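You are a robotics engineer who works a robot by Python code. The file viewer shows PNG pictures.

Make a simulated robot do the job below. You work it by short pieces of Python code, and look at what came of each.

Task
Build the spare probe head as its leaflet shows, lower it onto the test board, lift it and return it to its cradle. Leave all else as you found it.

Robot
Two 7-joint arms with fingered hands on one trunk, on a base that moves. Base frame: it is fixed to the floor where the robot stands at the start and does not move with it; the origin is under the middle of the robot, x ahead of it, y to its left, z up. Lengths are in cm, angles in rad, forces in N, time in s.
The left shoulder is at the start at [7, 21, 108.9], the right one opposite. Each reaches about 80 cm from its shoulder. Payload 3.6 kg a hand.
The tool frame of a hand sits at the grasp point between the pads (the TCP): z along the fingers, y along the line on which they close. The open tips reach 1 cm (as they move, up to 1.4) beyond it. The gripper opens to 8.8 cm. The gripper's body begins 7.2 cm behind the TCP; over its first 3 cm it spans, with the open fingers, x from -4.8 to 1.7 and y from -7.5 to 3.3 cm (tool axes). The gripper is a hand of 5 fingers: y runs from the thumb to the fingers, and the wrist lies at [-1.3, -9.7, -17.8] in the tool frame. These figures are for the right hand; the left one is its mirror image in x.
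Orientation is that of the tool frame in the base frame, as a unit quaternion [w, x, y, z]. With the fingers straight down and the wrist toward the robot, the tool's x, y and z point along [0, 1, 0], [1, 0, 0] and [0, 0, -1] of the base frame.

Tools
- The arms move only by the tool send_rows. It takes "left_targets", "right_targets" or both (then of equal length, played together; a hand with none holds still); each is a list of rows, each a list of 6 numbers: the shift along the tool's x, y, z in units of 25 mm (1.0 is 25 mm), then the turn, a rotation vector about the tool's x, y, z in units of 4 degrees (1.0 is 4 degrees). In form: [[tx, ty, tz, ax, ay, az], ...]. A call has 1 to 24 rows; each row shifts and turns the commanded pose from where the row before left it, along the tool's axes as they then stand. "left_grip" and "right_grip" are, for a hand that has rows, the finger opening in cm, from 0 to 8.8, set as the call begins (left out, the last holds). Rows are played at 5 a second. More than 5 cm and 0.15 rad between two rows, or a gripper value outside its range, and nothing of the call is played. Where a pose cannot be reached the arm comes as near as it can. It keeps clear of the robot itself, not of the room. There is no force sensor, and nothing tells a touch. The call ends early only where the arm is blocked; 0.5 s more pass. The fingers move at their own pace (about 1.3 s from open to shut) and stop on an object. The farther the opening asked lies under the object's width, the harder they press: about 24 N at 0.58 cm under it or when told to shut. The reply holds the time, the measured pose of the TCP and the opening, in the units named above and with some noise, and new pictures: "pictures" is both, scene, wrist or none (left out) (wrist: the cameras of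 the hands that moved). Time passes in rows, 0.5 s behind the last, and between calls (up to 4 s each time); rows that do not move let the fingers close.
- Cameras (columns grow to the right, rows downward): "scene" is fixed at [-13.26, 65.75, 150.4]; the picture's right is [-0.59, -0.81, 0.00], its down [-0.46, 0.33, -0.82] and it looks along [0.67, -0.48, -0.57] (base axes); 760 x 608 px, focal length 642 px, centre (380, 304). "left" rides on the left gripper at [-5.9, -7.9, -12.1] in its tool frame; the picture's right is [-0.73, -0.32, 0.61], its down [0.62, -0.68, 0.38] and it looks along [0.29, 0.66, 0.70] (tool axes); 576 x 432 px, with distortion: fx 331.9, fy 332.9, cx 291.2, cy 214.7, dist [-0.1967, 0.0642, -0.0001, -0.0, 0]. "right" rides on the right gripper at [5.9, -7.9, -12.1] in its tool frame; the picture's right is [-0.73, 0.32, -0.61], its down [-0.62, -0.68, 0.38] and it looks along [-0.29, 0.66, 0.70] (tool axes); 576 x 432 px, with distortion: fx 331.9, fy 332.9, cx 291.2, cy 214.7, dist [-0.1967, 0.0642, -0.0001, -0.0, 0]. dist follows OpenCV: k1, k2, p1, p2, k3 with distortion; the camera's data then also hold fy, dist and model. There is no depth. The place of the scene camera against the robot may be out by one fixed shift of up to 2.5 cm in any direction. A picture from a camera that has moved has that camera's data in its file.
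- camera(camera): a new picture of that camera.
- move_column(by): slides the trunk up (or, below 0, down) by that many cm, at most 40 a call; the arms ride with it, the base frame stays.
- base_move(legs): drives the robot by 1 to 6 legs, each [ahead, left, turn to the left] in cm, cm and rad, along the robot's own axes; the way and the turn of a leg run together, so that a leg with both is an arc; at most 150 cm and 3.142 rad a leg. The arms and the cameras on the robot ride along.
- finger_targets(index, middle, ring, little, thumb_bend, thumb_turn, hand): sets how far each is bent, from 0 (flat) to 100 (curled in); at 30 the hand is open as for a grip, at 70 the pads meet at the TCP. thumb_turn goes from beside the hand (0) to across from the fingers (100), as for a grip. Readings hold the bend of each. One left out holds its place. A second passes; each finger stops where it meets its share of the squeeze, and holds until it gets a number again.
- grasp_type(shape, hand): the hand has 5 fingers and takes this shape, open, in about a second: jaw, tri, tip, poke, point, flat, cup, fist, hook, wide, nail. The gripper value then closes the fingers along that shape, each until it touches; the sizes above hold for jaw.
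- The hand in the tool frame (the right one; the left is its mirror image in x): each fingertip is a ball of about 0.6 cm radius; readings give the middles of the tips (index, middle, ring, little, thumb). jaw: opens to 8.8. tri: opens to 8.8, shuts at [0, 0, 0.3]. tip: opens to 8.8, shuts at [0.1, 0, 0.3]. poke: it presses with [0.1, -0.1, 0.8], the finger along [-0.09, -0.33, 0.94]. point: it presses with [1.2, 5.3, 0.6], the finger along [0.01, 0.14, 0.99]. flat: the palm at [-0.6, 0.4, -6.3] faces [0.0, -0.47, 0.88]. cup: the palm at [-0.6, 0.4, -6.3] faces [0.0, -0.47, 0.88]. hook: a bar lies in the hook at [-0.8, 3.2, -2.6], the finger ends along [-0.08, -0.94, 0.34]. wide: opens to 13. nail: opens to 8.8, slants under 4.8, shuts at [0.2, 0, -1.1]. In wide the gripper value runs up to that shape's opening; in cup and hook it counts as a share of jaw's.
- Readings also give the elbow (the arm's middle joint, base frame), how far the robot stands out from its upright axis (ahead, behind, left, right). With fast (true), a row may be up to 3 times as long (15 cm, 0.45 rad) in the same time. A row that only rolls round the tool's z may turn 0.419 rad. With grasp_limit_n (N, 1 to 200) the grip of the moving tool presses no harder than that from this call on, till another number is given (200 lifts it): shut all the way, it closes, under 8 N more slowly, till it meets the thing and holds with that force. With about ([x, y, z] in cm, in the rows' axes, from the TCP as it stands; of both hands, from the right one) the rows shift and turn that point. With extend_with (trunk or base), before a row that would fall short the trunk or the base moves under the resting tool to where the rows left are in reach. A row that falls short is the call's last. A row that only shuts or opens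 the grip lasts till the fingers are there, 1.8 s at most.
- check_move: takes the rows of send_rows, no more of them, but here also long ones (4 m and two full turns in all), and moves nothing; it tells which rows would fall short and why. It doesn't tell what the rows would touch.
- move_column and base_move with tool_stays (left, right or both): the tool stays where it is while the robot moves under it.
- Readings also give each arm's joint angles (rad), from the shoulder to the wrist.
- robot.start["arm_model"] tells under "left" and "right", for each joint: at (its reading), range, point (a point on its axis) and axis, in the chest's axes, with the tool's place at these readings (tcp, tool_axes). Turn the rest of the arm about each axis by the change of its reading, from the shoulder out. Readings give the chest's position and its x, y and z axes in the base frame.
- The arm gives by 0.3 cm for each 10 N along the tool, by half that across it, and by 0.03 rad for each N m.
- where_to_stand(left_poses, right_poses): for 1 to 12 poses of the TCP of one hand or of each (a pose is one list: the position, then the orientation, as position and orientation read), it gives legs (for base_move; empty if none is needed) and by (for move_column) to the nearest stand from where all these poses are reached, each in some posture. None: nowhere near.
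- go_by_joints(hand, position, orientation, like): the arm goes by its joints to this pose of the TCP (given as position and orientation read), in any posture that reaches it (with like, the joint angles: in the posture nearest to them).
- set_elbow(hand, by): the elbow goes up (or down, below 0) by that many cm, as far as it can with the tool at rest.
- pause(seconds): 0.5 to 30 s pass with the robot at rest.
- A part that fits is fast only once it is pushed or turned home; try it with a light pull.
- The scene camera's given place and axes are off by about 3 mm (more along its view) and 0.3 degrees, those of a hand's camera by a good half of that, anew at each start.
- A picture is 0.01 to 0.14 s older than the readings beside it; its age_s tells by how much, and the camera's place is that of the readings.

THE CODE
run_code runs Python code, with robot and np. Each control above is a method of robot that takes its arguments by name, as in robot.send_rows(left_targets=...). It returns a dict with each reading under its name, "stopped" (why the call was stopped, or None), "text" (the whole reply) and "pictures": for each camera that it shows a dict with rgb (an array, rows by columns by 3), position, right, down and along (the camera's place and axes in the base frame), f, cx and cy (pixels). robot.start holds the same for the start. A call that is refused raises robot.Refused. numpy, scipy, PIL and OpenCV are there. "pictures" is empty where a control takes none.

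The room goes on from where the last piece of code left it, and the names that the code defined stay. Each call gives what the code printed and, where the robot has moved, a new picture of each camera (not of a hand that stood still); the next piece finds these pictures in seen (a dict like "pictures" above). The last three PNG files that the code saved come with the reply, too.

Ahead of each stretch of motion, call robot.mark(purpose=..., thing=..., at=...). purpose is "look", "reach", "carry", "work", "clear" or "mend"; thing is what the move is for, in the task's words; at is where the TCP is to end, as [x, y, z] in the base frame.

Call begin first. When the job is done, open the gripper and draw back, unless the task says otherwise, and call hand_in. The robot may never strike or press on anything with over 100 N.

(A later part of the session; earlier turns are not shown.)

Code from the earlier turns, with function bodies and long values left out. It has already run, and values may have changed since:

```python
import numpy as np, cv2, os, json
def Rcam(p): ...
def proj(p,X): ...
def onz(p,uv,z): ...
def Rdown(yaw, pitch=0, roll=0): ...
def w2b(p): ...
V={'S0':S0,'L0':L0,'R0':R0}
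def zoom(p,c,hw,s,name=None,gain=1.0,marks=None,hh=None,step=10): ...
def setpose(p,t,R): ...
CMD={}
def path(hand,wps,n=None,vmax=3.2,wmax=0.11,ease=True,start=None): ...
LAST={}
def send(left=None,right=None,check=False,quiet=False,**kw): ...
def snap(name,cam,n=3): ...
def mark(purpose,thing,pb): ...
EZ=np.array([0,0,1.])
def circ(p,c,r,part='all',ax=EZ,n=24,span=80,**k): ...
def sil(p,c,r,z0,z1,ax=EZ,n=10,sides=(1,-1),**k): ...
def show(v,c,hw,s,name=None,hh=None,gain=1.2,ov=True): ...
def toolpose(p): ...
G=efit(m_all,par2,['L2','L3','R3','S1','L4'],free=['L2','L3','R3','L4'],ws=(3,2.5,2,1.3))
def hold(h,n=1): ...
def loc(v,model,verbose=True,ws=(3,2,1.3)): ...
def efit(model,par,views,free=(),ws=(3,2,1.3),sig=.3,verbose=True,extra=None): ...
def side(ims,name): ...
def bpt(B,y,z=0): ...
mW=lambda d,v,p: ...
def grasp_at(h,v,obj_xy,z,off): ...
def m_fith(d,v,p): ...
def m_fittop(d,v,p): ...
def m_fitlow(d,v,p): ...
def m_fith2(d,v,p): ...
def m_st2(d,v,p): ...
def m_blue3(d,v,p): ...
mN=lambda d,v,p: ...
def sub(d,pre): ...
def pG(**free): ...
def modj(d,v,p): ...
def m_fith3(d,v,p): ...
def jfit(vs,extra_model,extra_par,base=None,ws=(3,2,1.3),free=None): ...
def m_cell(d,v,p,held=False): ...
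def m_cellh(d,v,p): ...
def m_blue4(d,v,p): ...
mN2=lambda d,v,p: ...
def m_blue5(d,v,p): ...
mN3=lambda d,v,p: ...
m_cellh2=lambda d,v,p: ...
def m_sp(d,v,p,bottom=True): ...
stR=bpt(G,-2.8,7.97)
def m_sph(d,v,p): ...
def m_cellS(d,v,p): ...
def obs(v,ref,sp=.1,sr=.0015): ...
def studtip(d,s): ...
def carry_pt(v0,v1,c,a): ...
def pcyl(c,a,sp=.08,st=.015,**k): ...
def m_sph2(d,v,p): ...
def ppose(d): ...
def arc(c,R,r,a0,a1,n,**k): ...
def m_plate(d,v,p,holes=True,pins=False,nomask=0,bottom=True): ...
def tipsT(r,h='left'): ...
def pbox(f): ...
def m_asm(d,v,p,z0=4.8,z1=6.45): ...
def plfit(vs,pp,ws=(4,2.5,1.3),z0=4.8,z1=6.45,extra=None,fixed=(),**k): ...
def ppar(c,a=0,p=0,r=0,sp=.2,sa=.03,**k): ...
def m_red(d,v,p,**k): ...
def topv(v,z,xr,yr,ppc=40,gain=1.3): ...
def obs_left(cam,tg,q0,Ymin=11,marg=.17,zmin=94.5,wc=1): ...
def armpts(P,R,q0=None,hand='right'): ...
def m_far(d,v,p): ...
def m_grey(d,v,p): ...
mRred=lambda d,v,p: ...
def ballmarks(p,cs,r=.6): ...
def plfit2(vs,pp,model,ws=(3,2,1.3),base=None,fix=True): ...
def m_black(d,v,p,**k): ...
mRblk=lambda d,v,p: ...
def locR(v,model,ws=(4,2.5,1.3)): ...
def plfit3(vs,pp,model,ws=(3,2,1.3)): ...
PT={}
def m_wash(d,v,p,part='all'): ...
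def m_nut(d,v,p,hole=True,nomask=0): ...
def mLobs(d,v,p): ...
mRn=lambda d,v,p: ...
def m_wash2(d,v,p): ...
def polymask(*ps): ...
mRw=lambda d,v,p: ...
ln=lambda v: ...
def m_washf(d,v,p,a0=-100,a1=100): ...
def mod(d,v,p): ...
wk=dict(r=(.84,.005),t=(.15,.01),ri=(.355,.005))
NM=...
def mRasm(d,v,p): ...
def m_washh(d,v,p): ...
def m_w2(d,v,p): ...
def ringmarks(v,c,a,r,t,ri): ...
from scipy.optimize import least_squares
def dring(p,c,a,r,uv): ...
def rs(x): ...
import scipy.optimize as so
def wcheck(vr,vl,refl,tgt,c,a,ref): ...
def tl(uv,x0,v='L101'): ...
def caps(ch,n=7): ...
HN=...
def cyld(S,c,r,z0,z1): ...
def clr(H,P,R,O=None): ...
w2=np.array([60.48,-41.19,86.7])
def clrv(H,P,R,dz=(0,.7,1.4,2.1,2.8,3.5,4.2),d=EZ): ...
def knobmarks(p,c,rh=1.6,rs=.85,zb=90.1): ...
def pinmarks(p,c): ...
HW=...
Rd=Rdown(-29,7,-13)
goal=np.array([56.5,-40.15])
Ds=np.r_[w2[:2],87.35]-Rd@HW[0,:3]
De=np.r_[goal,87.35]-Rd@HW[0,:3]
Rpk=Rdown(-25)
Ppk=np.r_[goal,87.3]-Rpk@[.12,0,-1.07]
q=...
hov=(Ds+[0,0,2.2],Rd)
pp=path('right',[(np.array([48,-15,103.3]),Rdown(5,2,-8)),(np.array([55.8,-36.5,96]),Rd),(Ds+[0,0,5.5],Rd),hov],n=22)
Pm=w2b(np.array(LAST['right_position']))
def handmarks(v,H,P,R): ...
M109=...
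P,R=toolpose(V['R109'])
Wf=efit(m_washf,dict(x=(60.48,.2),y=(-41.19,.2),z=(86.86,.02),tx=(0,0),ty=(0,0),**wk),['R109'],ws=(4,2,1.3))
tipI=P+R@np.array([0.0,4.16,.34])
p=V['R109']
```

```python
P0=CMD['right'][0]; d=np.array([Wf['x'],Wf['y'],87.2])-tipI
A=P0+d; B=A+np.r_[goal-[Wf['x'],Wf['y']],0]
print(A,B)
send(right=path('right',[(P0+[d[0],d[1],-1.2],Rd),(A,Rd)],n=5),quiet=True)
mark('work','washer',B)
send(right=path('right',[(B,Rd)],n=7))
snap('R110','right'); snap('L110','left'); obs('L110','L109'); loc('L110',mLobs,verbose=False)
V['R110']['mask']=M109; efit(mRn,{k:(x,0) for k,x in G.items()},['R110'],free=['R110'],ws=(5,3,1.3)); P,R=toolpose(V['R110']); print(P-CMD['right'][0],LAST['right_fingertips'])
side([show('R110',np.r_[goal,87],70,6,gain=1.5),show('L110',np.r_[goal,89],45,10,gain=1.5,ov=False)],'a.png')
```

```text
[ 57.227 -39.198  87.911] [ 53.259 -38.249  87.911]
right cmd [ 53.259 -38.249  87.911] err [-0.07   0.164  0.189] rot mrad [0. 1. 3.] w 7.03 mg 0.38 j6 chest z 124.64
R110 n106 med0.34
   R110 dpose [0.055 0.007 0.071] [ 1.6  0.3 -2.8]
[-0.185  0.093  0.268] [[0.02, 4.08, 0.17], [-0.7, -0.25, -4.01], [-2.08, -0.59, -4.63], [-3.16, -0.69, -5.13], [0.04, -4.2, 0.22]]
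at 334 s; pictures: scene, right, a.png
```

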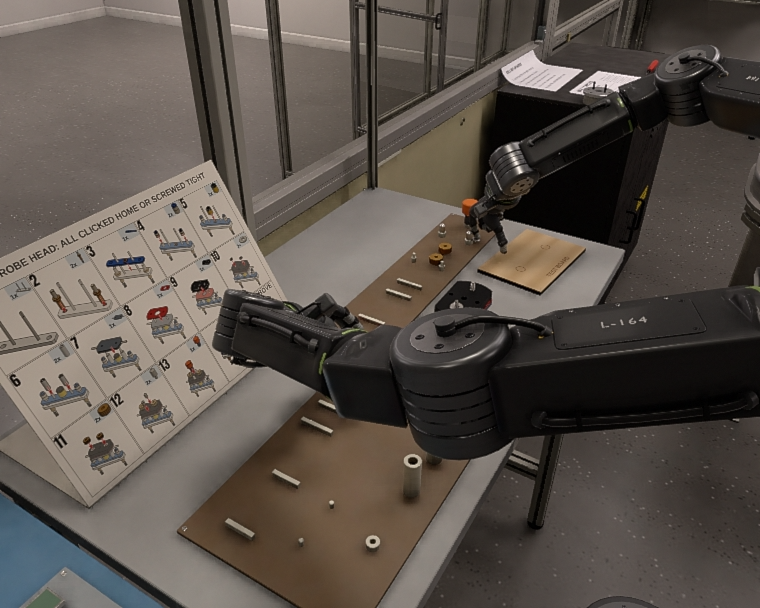

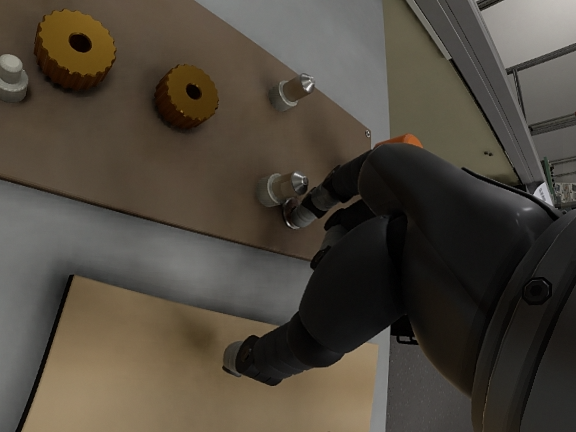

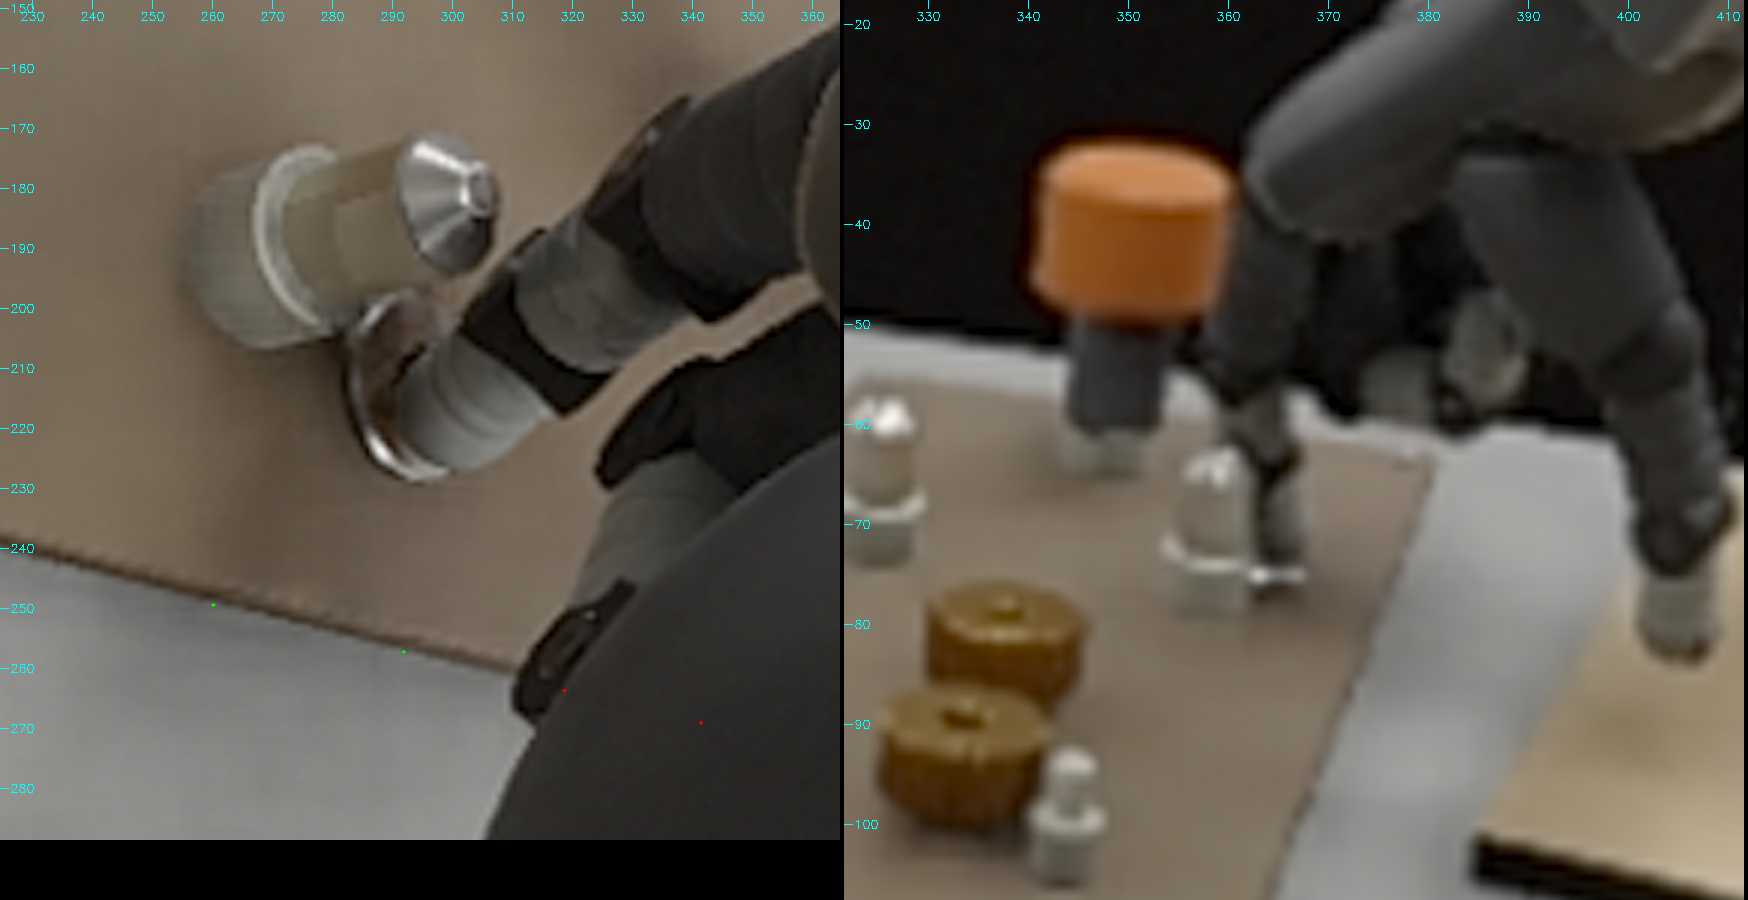

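```python
wc=onz(V['R110'],[(293.8,212.6)],86.86)[0]; print(wc)
best=max((clrv(HN,np.r_[wc[:2],87.3]-Rdown(y)@[.2,-.05,-1.07],Rdown(y),dz=(0,1,2,3))+(y,) for y in range(-40,0,1)),key=lambda t:t[0]); print(best)
Rpk=Rdown(best[2]); Ppk=np.r_[wc[:2],0]-Rpk@[.2,-.05,0]+[.18,-.1,85.95]
pp=path('right',[(B+[0.2,-.1,1.3],Rd),(Ppk+[0,0,1.2],Rpk)],n=8)
print([ (round(clr(HN,P,R)[0],2),round(clr(HW,P,R)[0],2)) for P,R in pp])
print([ (round((HN[:,:3]@R.T+P)[:,2].min()-.6,2),round((HW[:,:3]@R.T+P)[:,2].min()-.6,2)) for P,R in pp])
```

```text
[ 56.907 -40.111  86.86 ]
(np.float64(0.3524407935134435), 'kh', -30)
[(np.float64(0.37), np.float64(0.42)), (np.float64(0.56), np.float64(0.61)), (np.float64(0.59), np.float64(0.78)), (np.float64(0.68), np.float64(1.08)), (np.float64(0.81), np.float64(1.54)), (np.float64(1.16), np.float64(0.97)), (np.float64(0.64), np.float64(0.53)), (np.float64(0.27), np.float64(0.29))]
[(np.float64(88.94), np.float64(87.37)), (np.float64(89.34), np.float64(87.78)), (np.float64(89.34), np.float64(87.78)), (np.float64(89.26), np.float64(87.74)), (np.float64(89.02), np.float64(87.56)), (np.float64(88.6), np.float64(87.2)), (np.float64(88.06), np.float64(86.73)), (np.float64(87.58), np.float64(86.3))]
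at 334 s; pictures: none, as the robot has not moved
```

```python
B2=B+[-.45,.03,0]; wc2=wc+[-.45,.03,0]
Rpk=Rdown(-26); Ppk=np.r_[wc2[:2],0]-Rpk@[.2,-.05,0]+[.18,-.1,85.95]
send(right=path('right',[(B2,Rd)],n=2,ease=False),quiet=True)
mark('reach','washer',Ppk)
send(right=path('right',[(B2+[0,0,1.3],Rd)],n=2,ease=False),quiet=True)
pp=path('right',[(Ppk+[0,0,1.2],Rpk)],n=7); print([round(clr(HN,P,R)[0],2) for P,R in pp])
send(right=pp,right_grip=2.7)
snap('R111','right'); snap('L111','left'); obs('L111','L110'); loc('L111',mLobs,verbose=False)
V['R111']['mask']=NM; efit(mRn,{k:(x,0) for k,x in G.items()},['R111'],free=['R111'],ws=(5,3,1.3)); P,R=toolpose(V['R111']); print(P-CMD['right'][0],LAST['right_fingertips'])
side([show('R111',wc2,70,6,gain=1.5),show('L111',np.r_[goal,89],45,10,gain=1.5,ov=False)],'a.png')
```

```text
[np.float64(0.69), np.float64(0.57), np.float64(0.7), np.float64(0.95), np.float64(1.21), np.float64(0.8), np.float64(0.53)]
right cmd [ 56.595 -40.383  87.15 ] err [-0.075  0.153  0.17 ] rot mrad [-0.  0. -2.] w 2.66 mg 0.53 j3 chest z 124.23
R111 n70 med0.35
   R111 dpose [-0.018 -0.018  0.078] [-1.   1.8 -0.2]
[-0.165  0.012  0.156] [[0.05, 1.97, -0.93], [-0.7, -0.25, -4.01], [-2.13, -0.58, -4.78], [-3.16, -0.69, -5.13], [0.1, -2.0, -1.19]]
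at 337 s; pictures: scene, right, a.png
```

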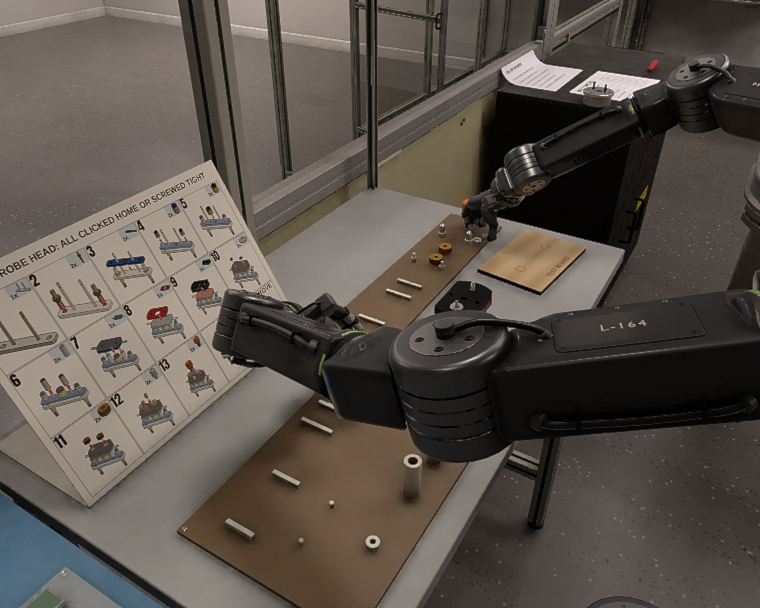

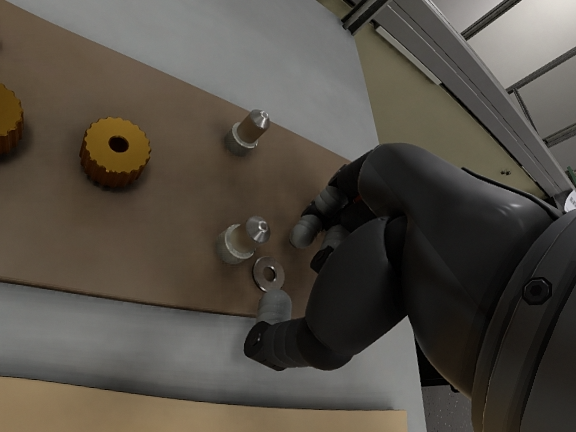

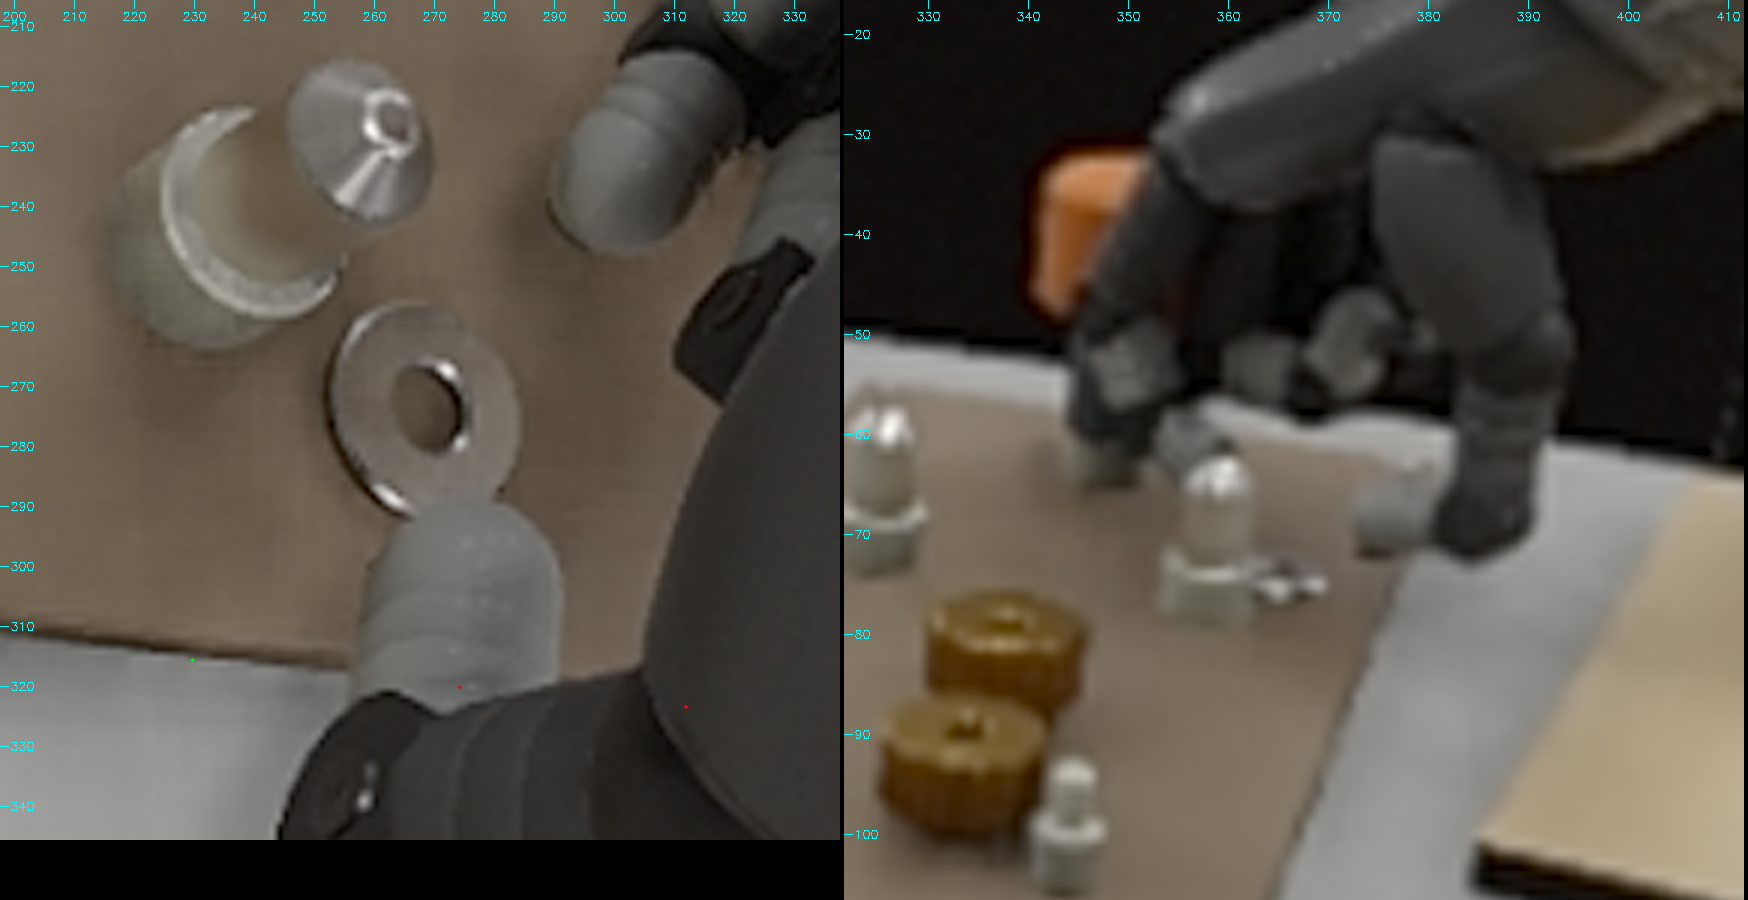

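```python
c=onz(V['R111'],[(269,274)],86.86)[0]
Wf=efit(m_washf,dict(x=(c[0],.2),y=(c[1],.2),z=(86.86,.02),tx=(0,0),ty=(0,0),**wk),['R111'],ws=(4,2,1.3))
wt=R.T@(np.array([Wf['x'],Wf['y'],Wf['z']])-P); print(wt)
Pg=CMD['right'][0]+R@np.r_[wt[:2]-[.18,-.05],0]; Pg[2]=85.86; print(Pg)
send(right=path('right',[(np.r_[Pg[:2],86.5],Rpk),(Pg,Rpk)],n=4),quiet=True)
send(right=hold('right',4),right_grip=0,grasp_limit_n=5)
print(LAST['right_fingertips'])
mark('carry','washer',stR+[0,0,-1.5])
send(right=path('right',[(Pg+[0,0,1.6],Rpk)],n=2,ease=False))
snap('R112','right'); snap('L112','left'); obs('L112','L111'); loc('L112',mLobs,verbose=False)
V['R112']['mask']=NM; efit(mRn,{k:(x,0) for k,x in G.items()},['R112'],free=['R112'],ws=(5,3,1.3)); P,R=toolpose(V['R112']); print(P-CMD['right'][0],LAST['right_fingertips'])
side([show('R112',(280,270),50,8,gain=1.5),show('L112',np.r_[goal,89],45,10,gain=1.5,ov=False)],'a.png')
```

```text
R111 n24 med0.39
  x=56.592(11) y=-40.182(15) z=86.862(20) r=0.841(4) t=0.145(9) ri=0.358(4)
[0.242 0.064 0.444]
[ 56.724 -40.377  85.86 ]
right cmd [ 56.724 -40.377  85.86 ] err [-0.006  0.206  0.27 ] rot mrad [-1. -3. -2.] w 1.36 mg 0.53 j3 chest z 124.23
[[0.34, 1.13, -1.1], [-0.72, -0.27, -4.37], [-2.13, -0.62, -4.96], [-3.01, -0.71, -5.49], [0.2, -1.49, -1.16]]
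right cmd [ 56.724 -40.377  87.46 ] err [-0.222  0.079  0.21 ] rot mrad [ 3. -1. -2.] w 1.24 mg 0.53 j3 chest z 124.8
R112 n68 med0.33
   R112 dpose [-0.105 -0.01   0.016] [-0.1  2.4 -1.4]
[-0.251  0.027  0.208] [[0.27, 1.13, -0.95], [-0.7, -0.2, -4.73], [-2.09, -0.42, -5.44], [-3.12, -0.5, -5.72], [0.18, -1.49, -1.12]]
at 341 s; pictures: scene, right, a.png
```

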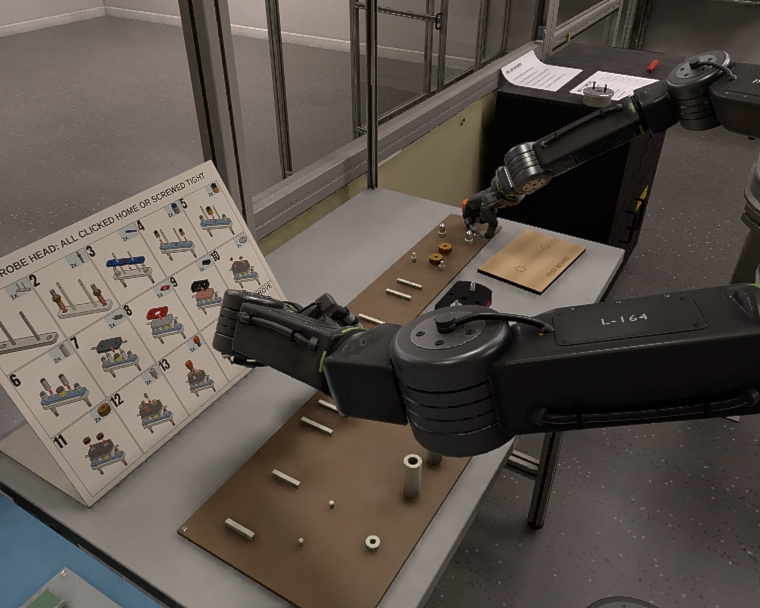

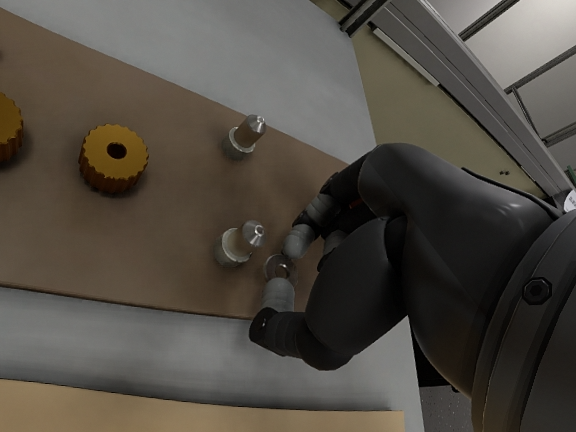

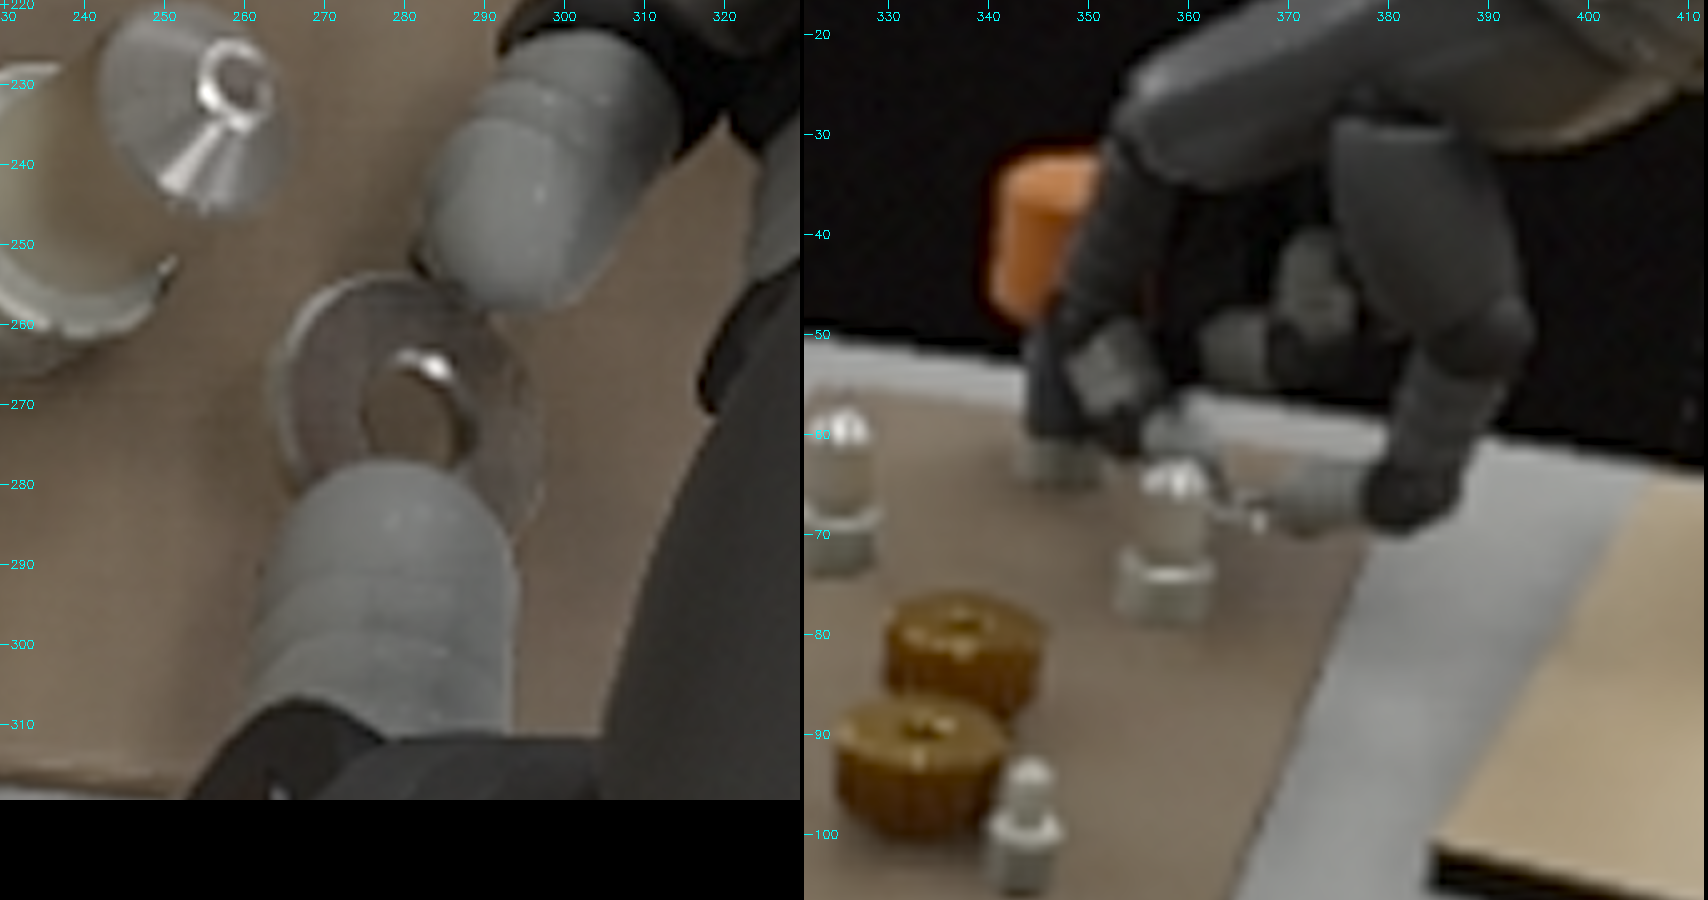

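```python
stR=bpt(G,-2.8,7.97); print(stR)
Rw=Rdown(22.5,0,4)
P0=CMD['right'][0]
Pt=stR+[0,0,.6]-Rw@[.22,-.13,-.6]+[.1,-.05,-.05]
pp=path('right',[(P0+[-.5,.1,2.5],Rpk),(P0+[-2,2,8],Rdown(-22)),(np.array([46,-14,102.]),Rdown(14,0,3)),(Pt+[0,0,1.5],Rw),(Pt,Rw)],n=24)
print([round(clr(HN,P,R)[0],2) for P,R in pp[:8]]); print(np.array([p[0] for p in pp]).round(1)[-9:])
mark('carry','washer',Pt-[0,0,1.4])
send(right=pp)
snap('R113','right'); snap('L113','left'); obs('L113','L112'); loc('L113',mLobs,verbose=False)
V['R113']['mask']=NM; efit(mRasm,{k:(x,0) for k,x in G.items()},['R113'],free=['R113'],ws=(4,2.5,1.3)); P,R=toolpose(V['R113']); print(P-CMD['right'][0],LAST['right_fingertips'])
c1=P+R@[.22,-.13,-.6]; a1=EZ
def wshow(vr,vl,c1,a1,tgt,hw=32):
    ims=[]
    for v in [vr,vl]:
        p=V[v]
        mk=ringmarks(v,c1,a1,.85,.15,.36)+[(proj(p,circ(p,tgt,.292,n=16)['P']),(255,0,255)),(proj(p,sil(p,tgt,.292,-1.08,0)['P']),(255,0,255))]
        h=hw if v==vr else int(hw*.75)
        ims.append(zoom(p,proj(p,tgt)[0],h,448/h,gain=1.4,marks=mk))
    side(ims,'a.png')
wshow('R113','L113',c1,a1,stR)
```

```text
[42.815 -6.017 99.8  ]
[np.float64(0.58), np.float64(0.74), np.float64(1.42), np.float64(2.71), np.float64(4.48), np.float64(6.05), np.float64(7.6), np.float64(8.84)]
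[[ 47.1 -17.3 101.9]
 [ 46.4 -15.1 102. ]
 [ 45.7 -13.1 102. ]
 [ 44.8 -10.7 101.9]
 [ 44.   -8.6 101.8]
 [ 43.4  -7.  101.6]
 [ 43.1  -6.3 101.4]
 [ 43.1  -6.2 100.9]
 [ 43.1  -6.2  99.7]]
right cmd [43.103 -6.181 99.736] err [0.091 0.084 0.134] rot mrad [ 2. -3.  1.] w 1.12 mg 0.46 j6 chest z 124.84
R113 n124 med0.14
   R113 dpose [-0.086 -0.037  0.091] [-1.8  1.9 -1. ]
[-0.06   0.135  0.091] [[0.27, 1.13, -0.95], [-0.67, -0.2, -4.65], [-2.09, -0.42, -5.44], [-3.12, -0.5, -5.72], [0.3, -1.42, -1.1]]
at 347 s; pictures: scene, right, a.png
```

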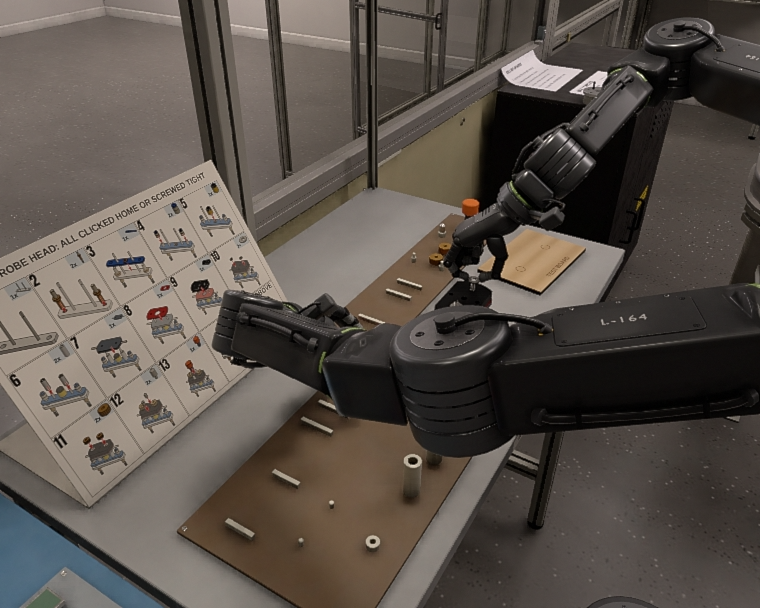

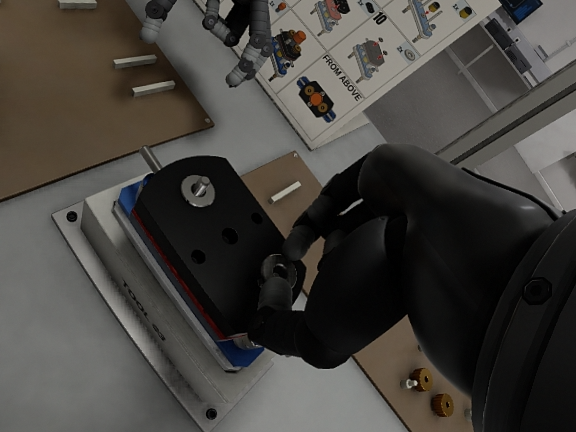

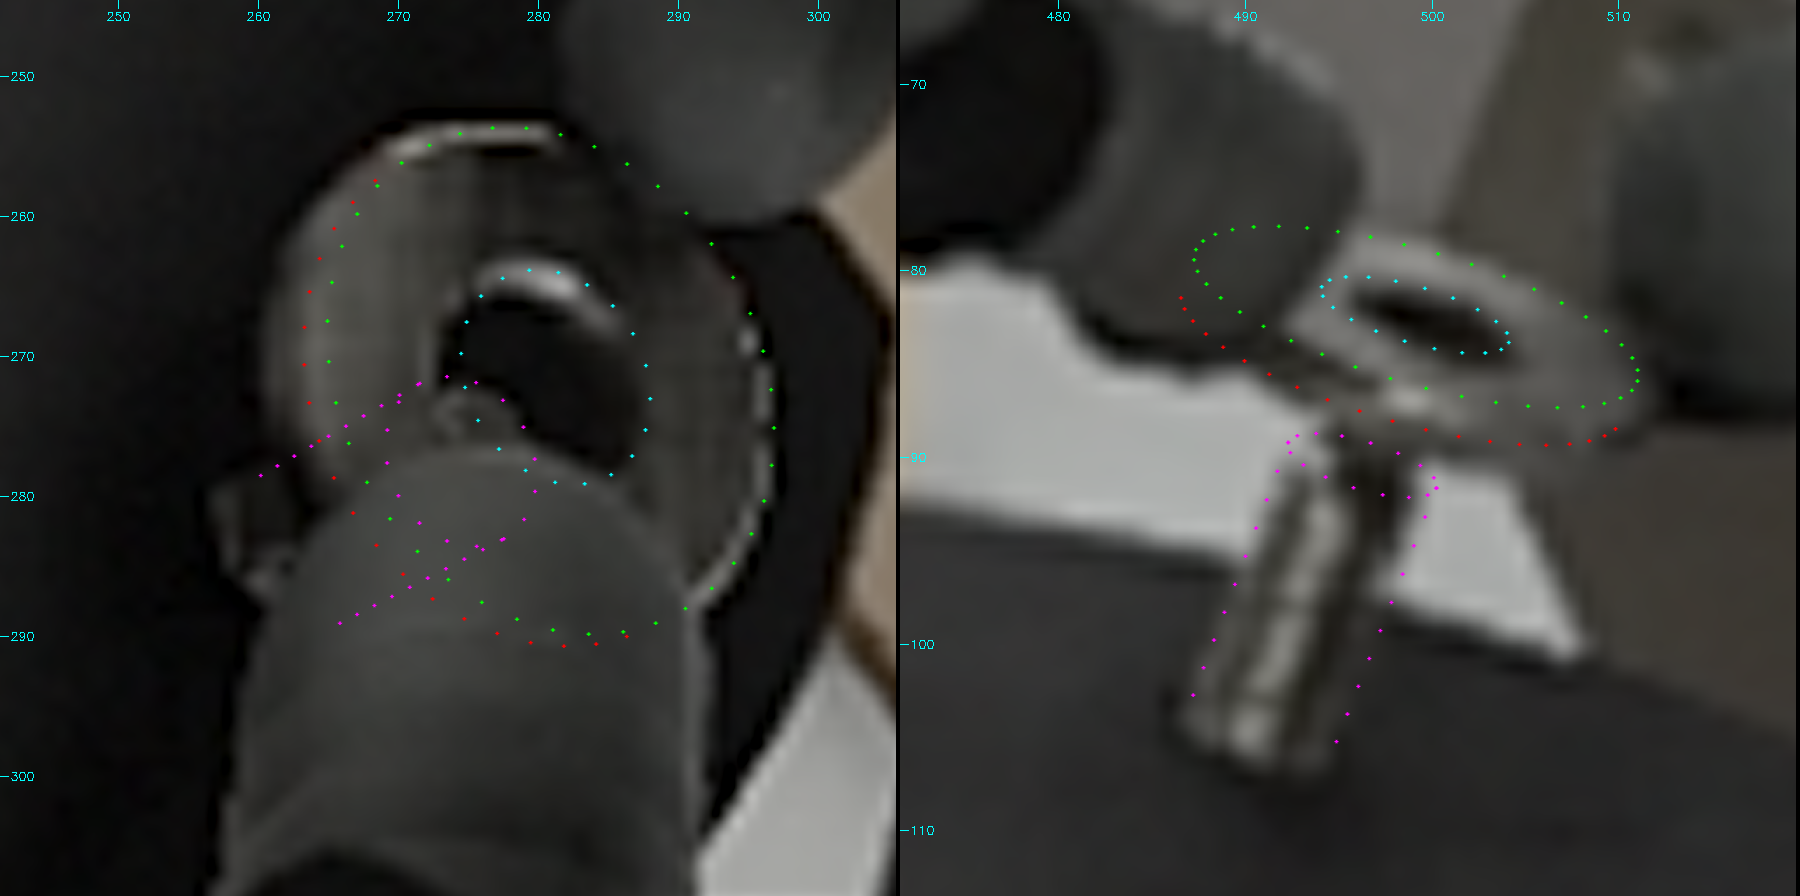

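```python
def wfit(vr,vl,c0,Lt,Lb,Li,Rt,Rb,Ri):
    def rs(x):
        c=x[:3]; a=np.r_[x[3:5],1]; a/=np.linalg.norm(a); r,t,ri=x[5:8]; L=V[vl]; R=V[vr]
        return np.r_[dring(L,c,a,r,Lt),dring(L,c-a*t,a,r,Lb),dring(L,c,a,ri,Li),dring(R,c,a,r,Rt),dring(R,c-a*t,a,r,Rb),dring(R,c,a,ri,Ri),(r-.86)/.02,(t-.15)/.02,(ri-.36)/.02]
    s=least_squares(rs,np.r_[c0,0,.05,.85,.15,.36],x_scale=.01,method='lm'); x=so.minimize(lambda x:(rs(x)**2).sum(),s.x,method='Powell').x
    print(x,np.abs(rs(x)).mean()); a=np.r_[x[3:5],1]; return x[:3],a/np.linalg.norm(a)
cw,aw=wfit('R113','L113',c1,[(496,77.7),(500,78.6),(505,80.7),(509,83.3),(492,83),(497,85.8)],[(504,90.3),(508,90.2),(511.5,88),(492,86.5)],[(496,80.8),(500,81),(503.5,82.8),(504.7,85),(500,84.7)],
  [(278,253.3),(296.8,272),(296.5,279),(293.5,285.5),(294.5,265),(271,254.3)],[(260.3,270),(261.5,264),(265.5,258),(261,277)],[(276,263.8),(279.5,263),(283.5,264.5),(271.7,270),(272.7,266.5)])
def m_st(d,v,p):
    c=np.array([d['x'],d['y'],99.8]); return [sil(p,c,d['r'],-1.0,-.2,n=8,nomask=1)]
S=efit(m_st,dict(x=(stR[0],.08),y=(stR[1],.03),r=(.292,.01)),['L113'],ws=(2,1.3))
print(cw-aw*.08-stR)
wshow('R113','L113',cw,aw,stR)
```

```text
[ 42.784  -5.881 100.443  -0.079   0.052   0.874   0.15    0.373] 0.3226472943094671
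L113 n16 med0.27
  x=42.826(11) y=-6.018(30) r=0.286(6)
[-0.024  0.131  0.563]
at 347 s; pictures: a.png
```

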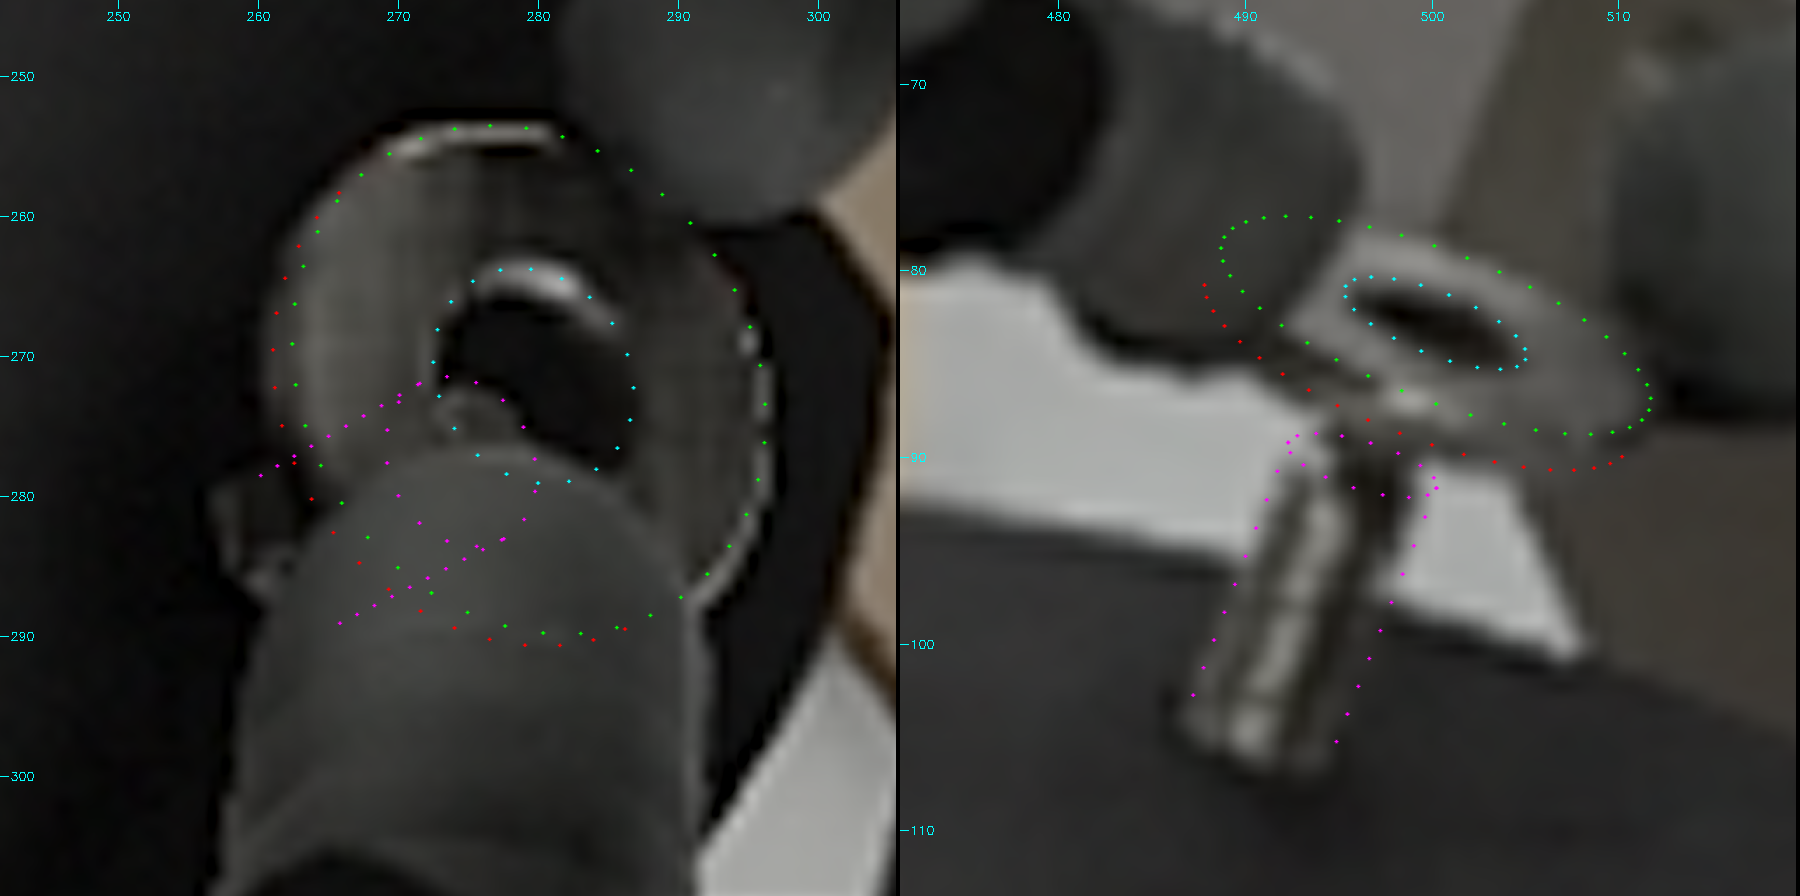

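```python
T=(CMD['right'][0]+[.02,-.14,-.3],CMD['right'][1])
send(right=[T,T])
c2,a2=wcheck('R114','L114','L113',stR,cw,aw,'R113')
```

```text
right cmd [43.123 -6.321 99.436] err [-0.052  0.058  0.044] rot mrad [ 2. -3.  1.] w 1.12 mg 0.46 j4 chest z 124.35
tool-cmd [ 0.085  0.146 -0.013]
[ 42.951  -6.013 100.04 ] [-0.074  0.049  0.996] off [ 0.143 -0.     0.16 ]
at 348 s; pictures: scene, a.png
```

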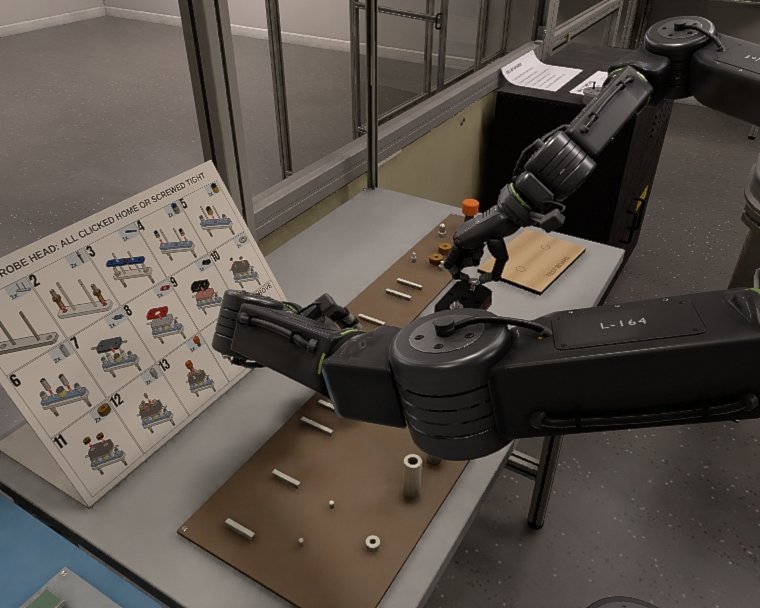

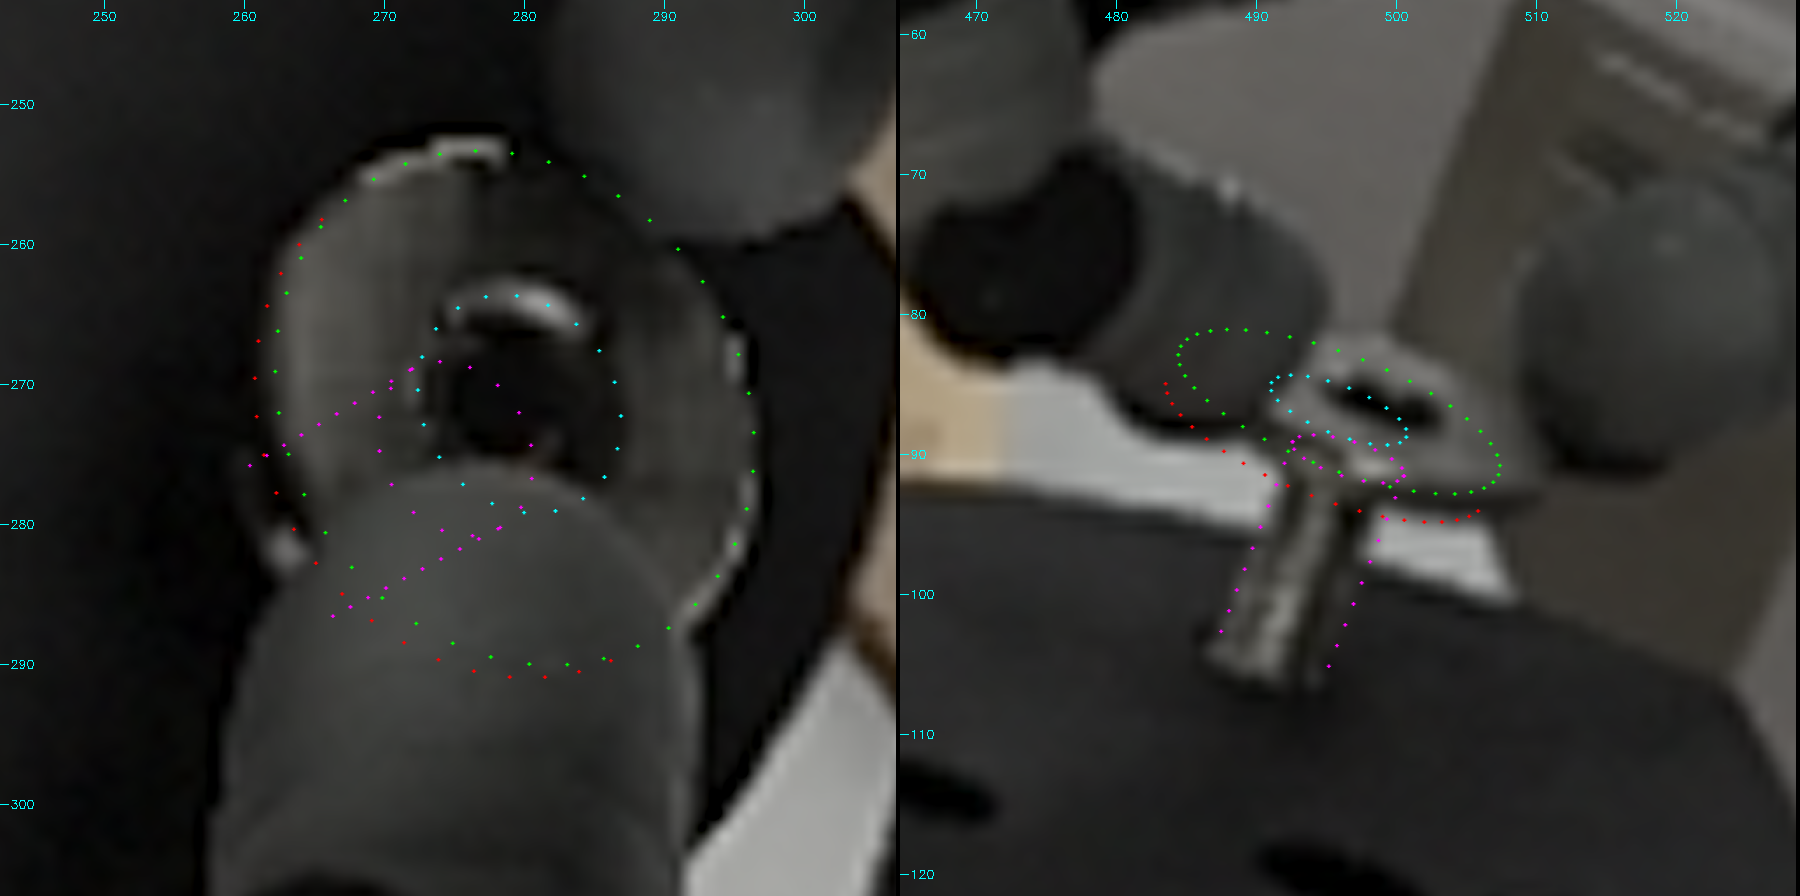

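```python
def relR(v,ref,model,mask,ws=(4,2.5,1.3),sp=.12,verbose=True):
    P0,R0=V[ref]['cmd']; P1,R1=V[v]['cmd']; Q=R1@R0.T
    V[v]['prior']=(P1+Q@(V[ref]['position']-P0),Q@Rcam(V[ref])); setpose(V[v],*V[v]['prior']); V[v]['sp']=sp; V[v]['sr']=.003; V[v]['mask']=mask
    efit(model,{k:(x,0) for k,x in G.items()},[v],free=[v],ws=ws,verbose=verbose); P,R=toolpose(V[v]); print('tool-cmd',P-P1); return P,R
def mRtop(d,v,p):
    o=mRasm(d,v,p)
    return o+[circ(p,np.r_[bpt(G,2.8)[:2],98.87],.85,n=14,wt=.3)]
relR('R114','R113',mRasm,NM)
c2,a2=carry_pt('R113','R114',cw,aw); print(c2,c2-a2*.08-stR)
wshow('R114','L114',c2,a2,stR)
side([show('R114',(190,280),170,3,gain=1.4,hh=150),show('R113',(190,280),170,3,gain=1.4,hh=150)],'b.png')
```

```text
R114 n119 med0.15
   R114 dpose [-0.067  0.01  -0.02 ] [-0.2  0.2  0.4]
tool-cmd [-0.129  0.146  0.07 ]
[ 42.735  -6.01  100.121] [-0.073  0.002  0.242]
at 348 s; pictures: a.png, b.png
```

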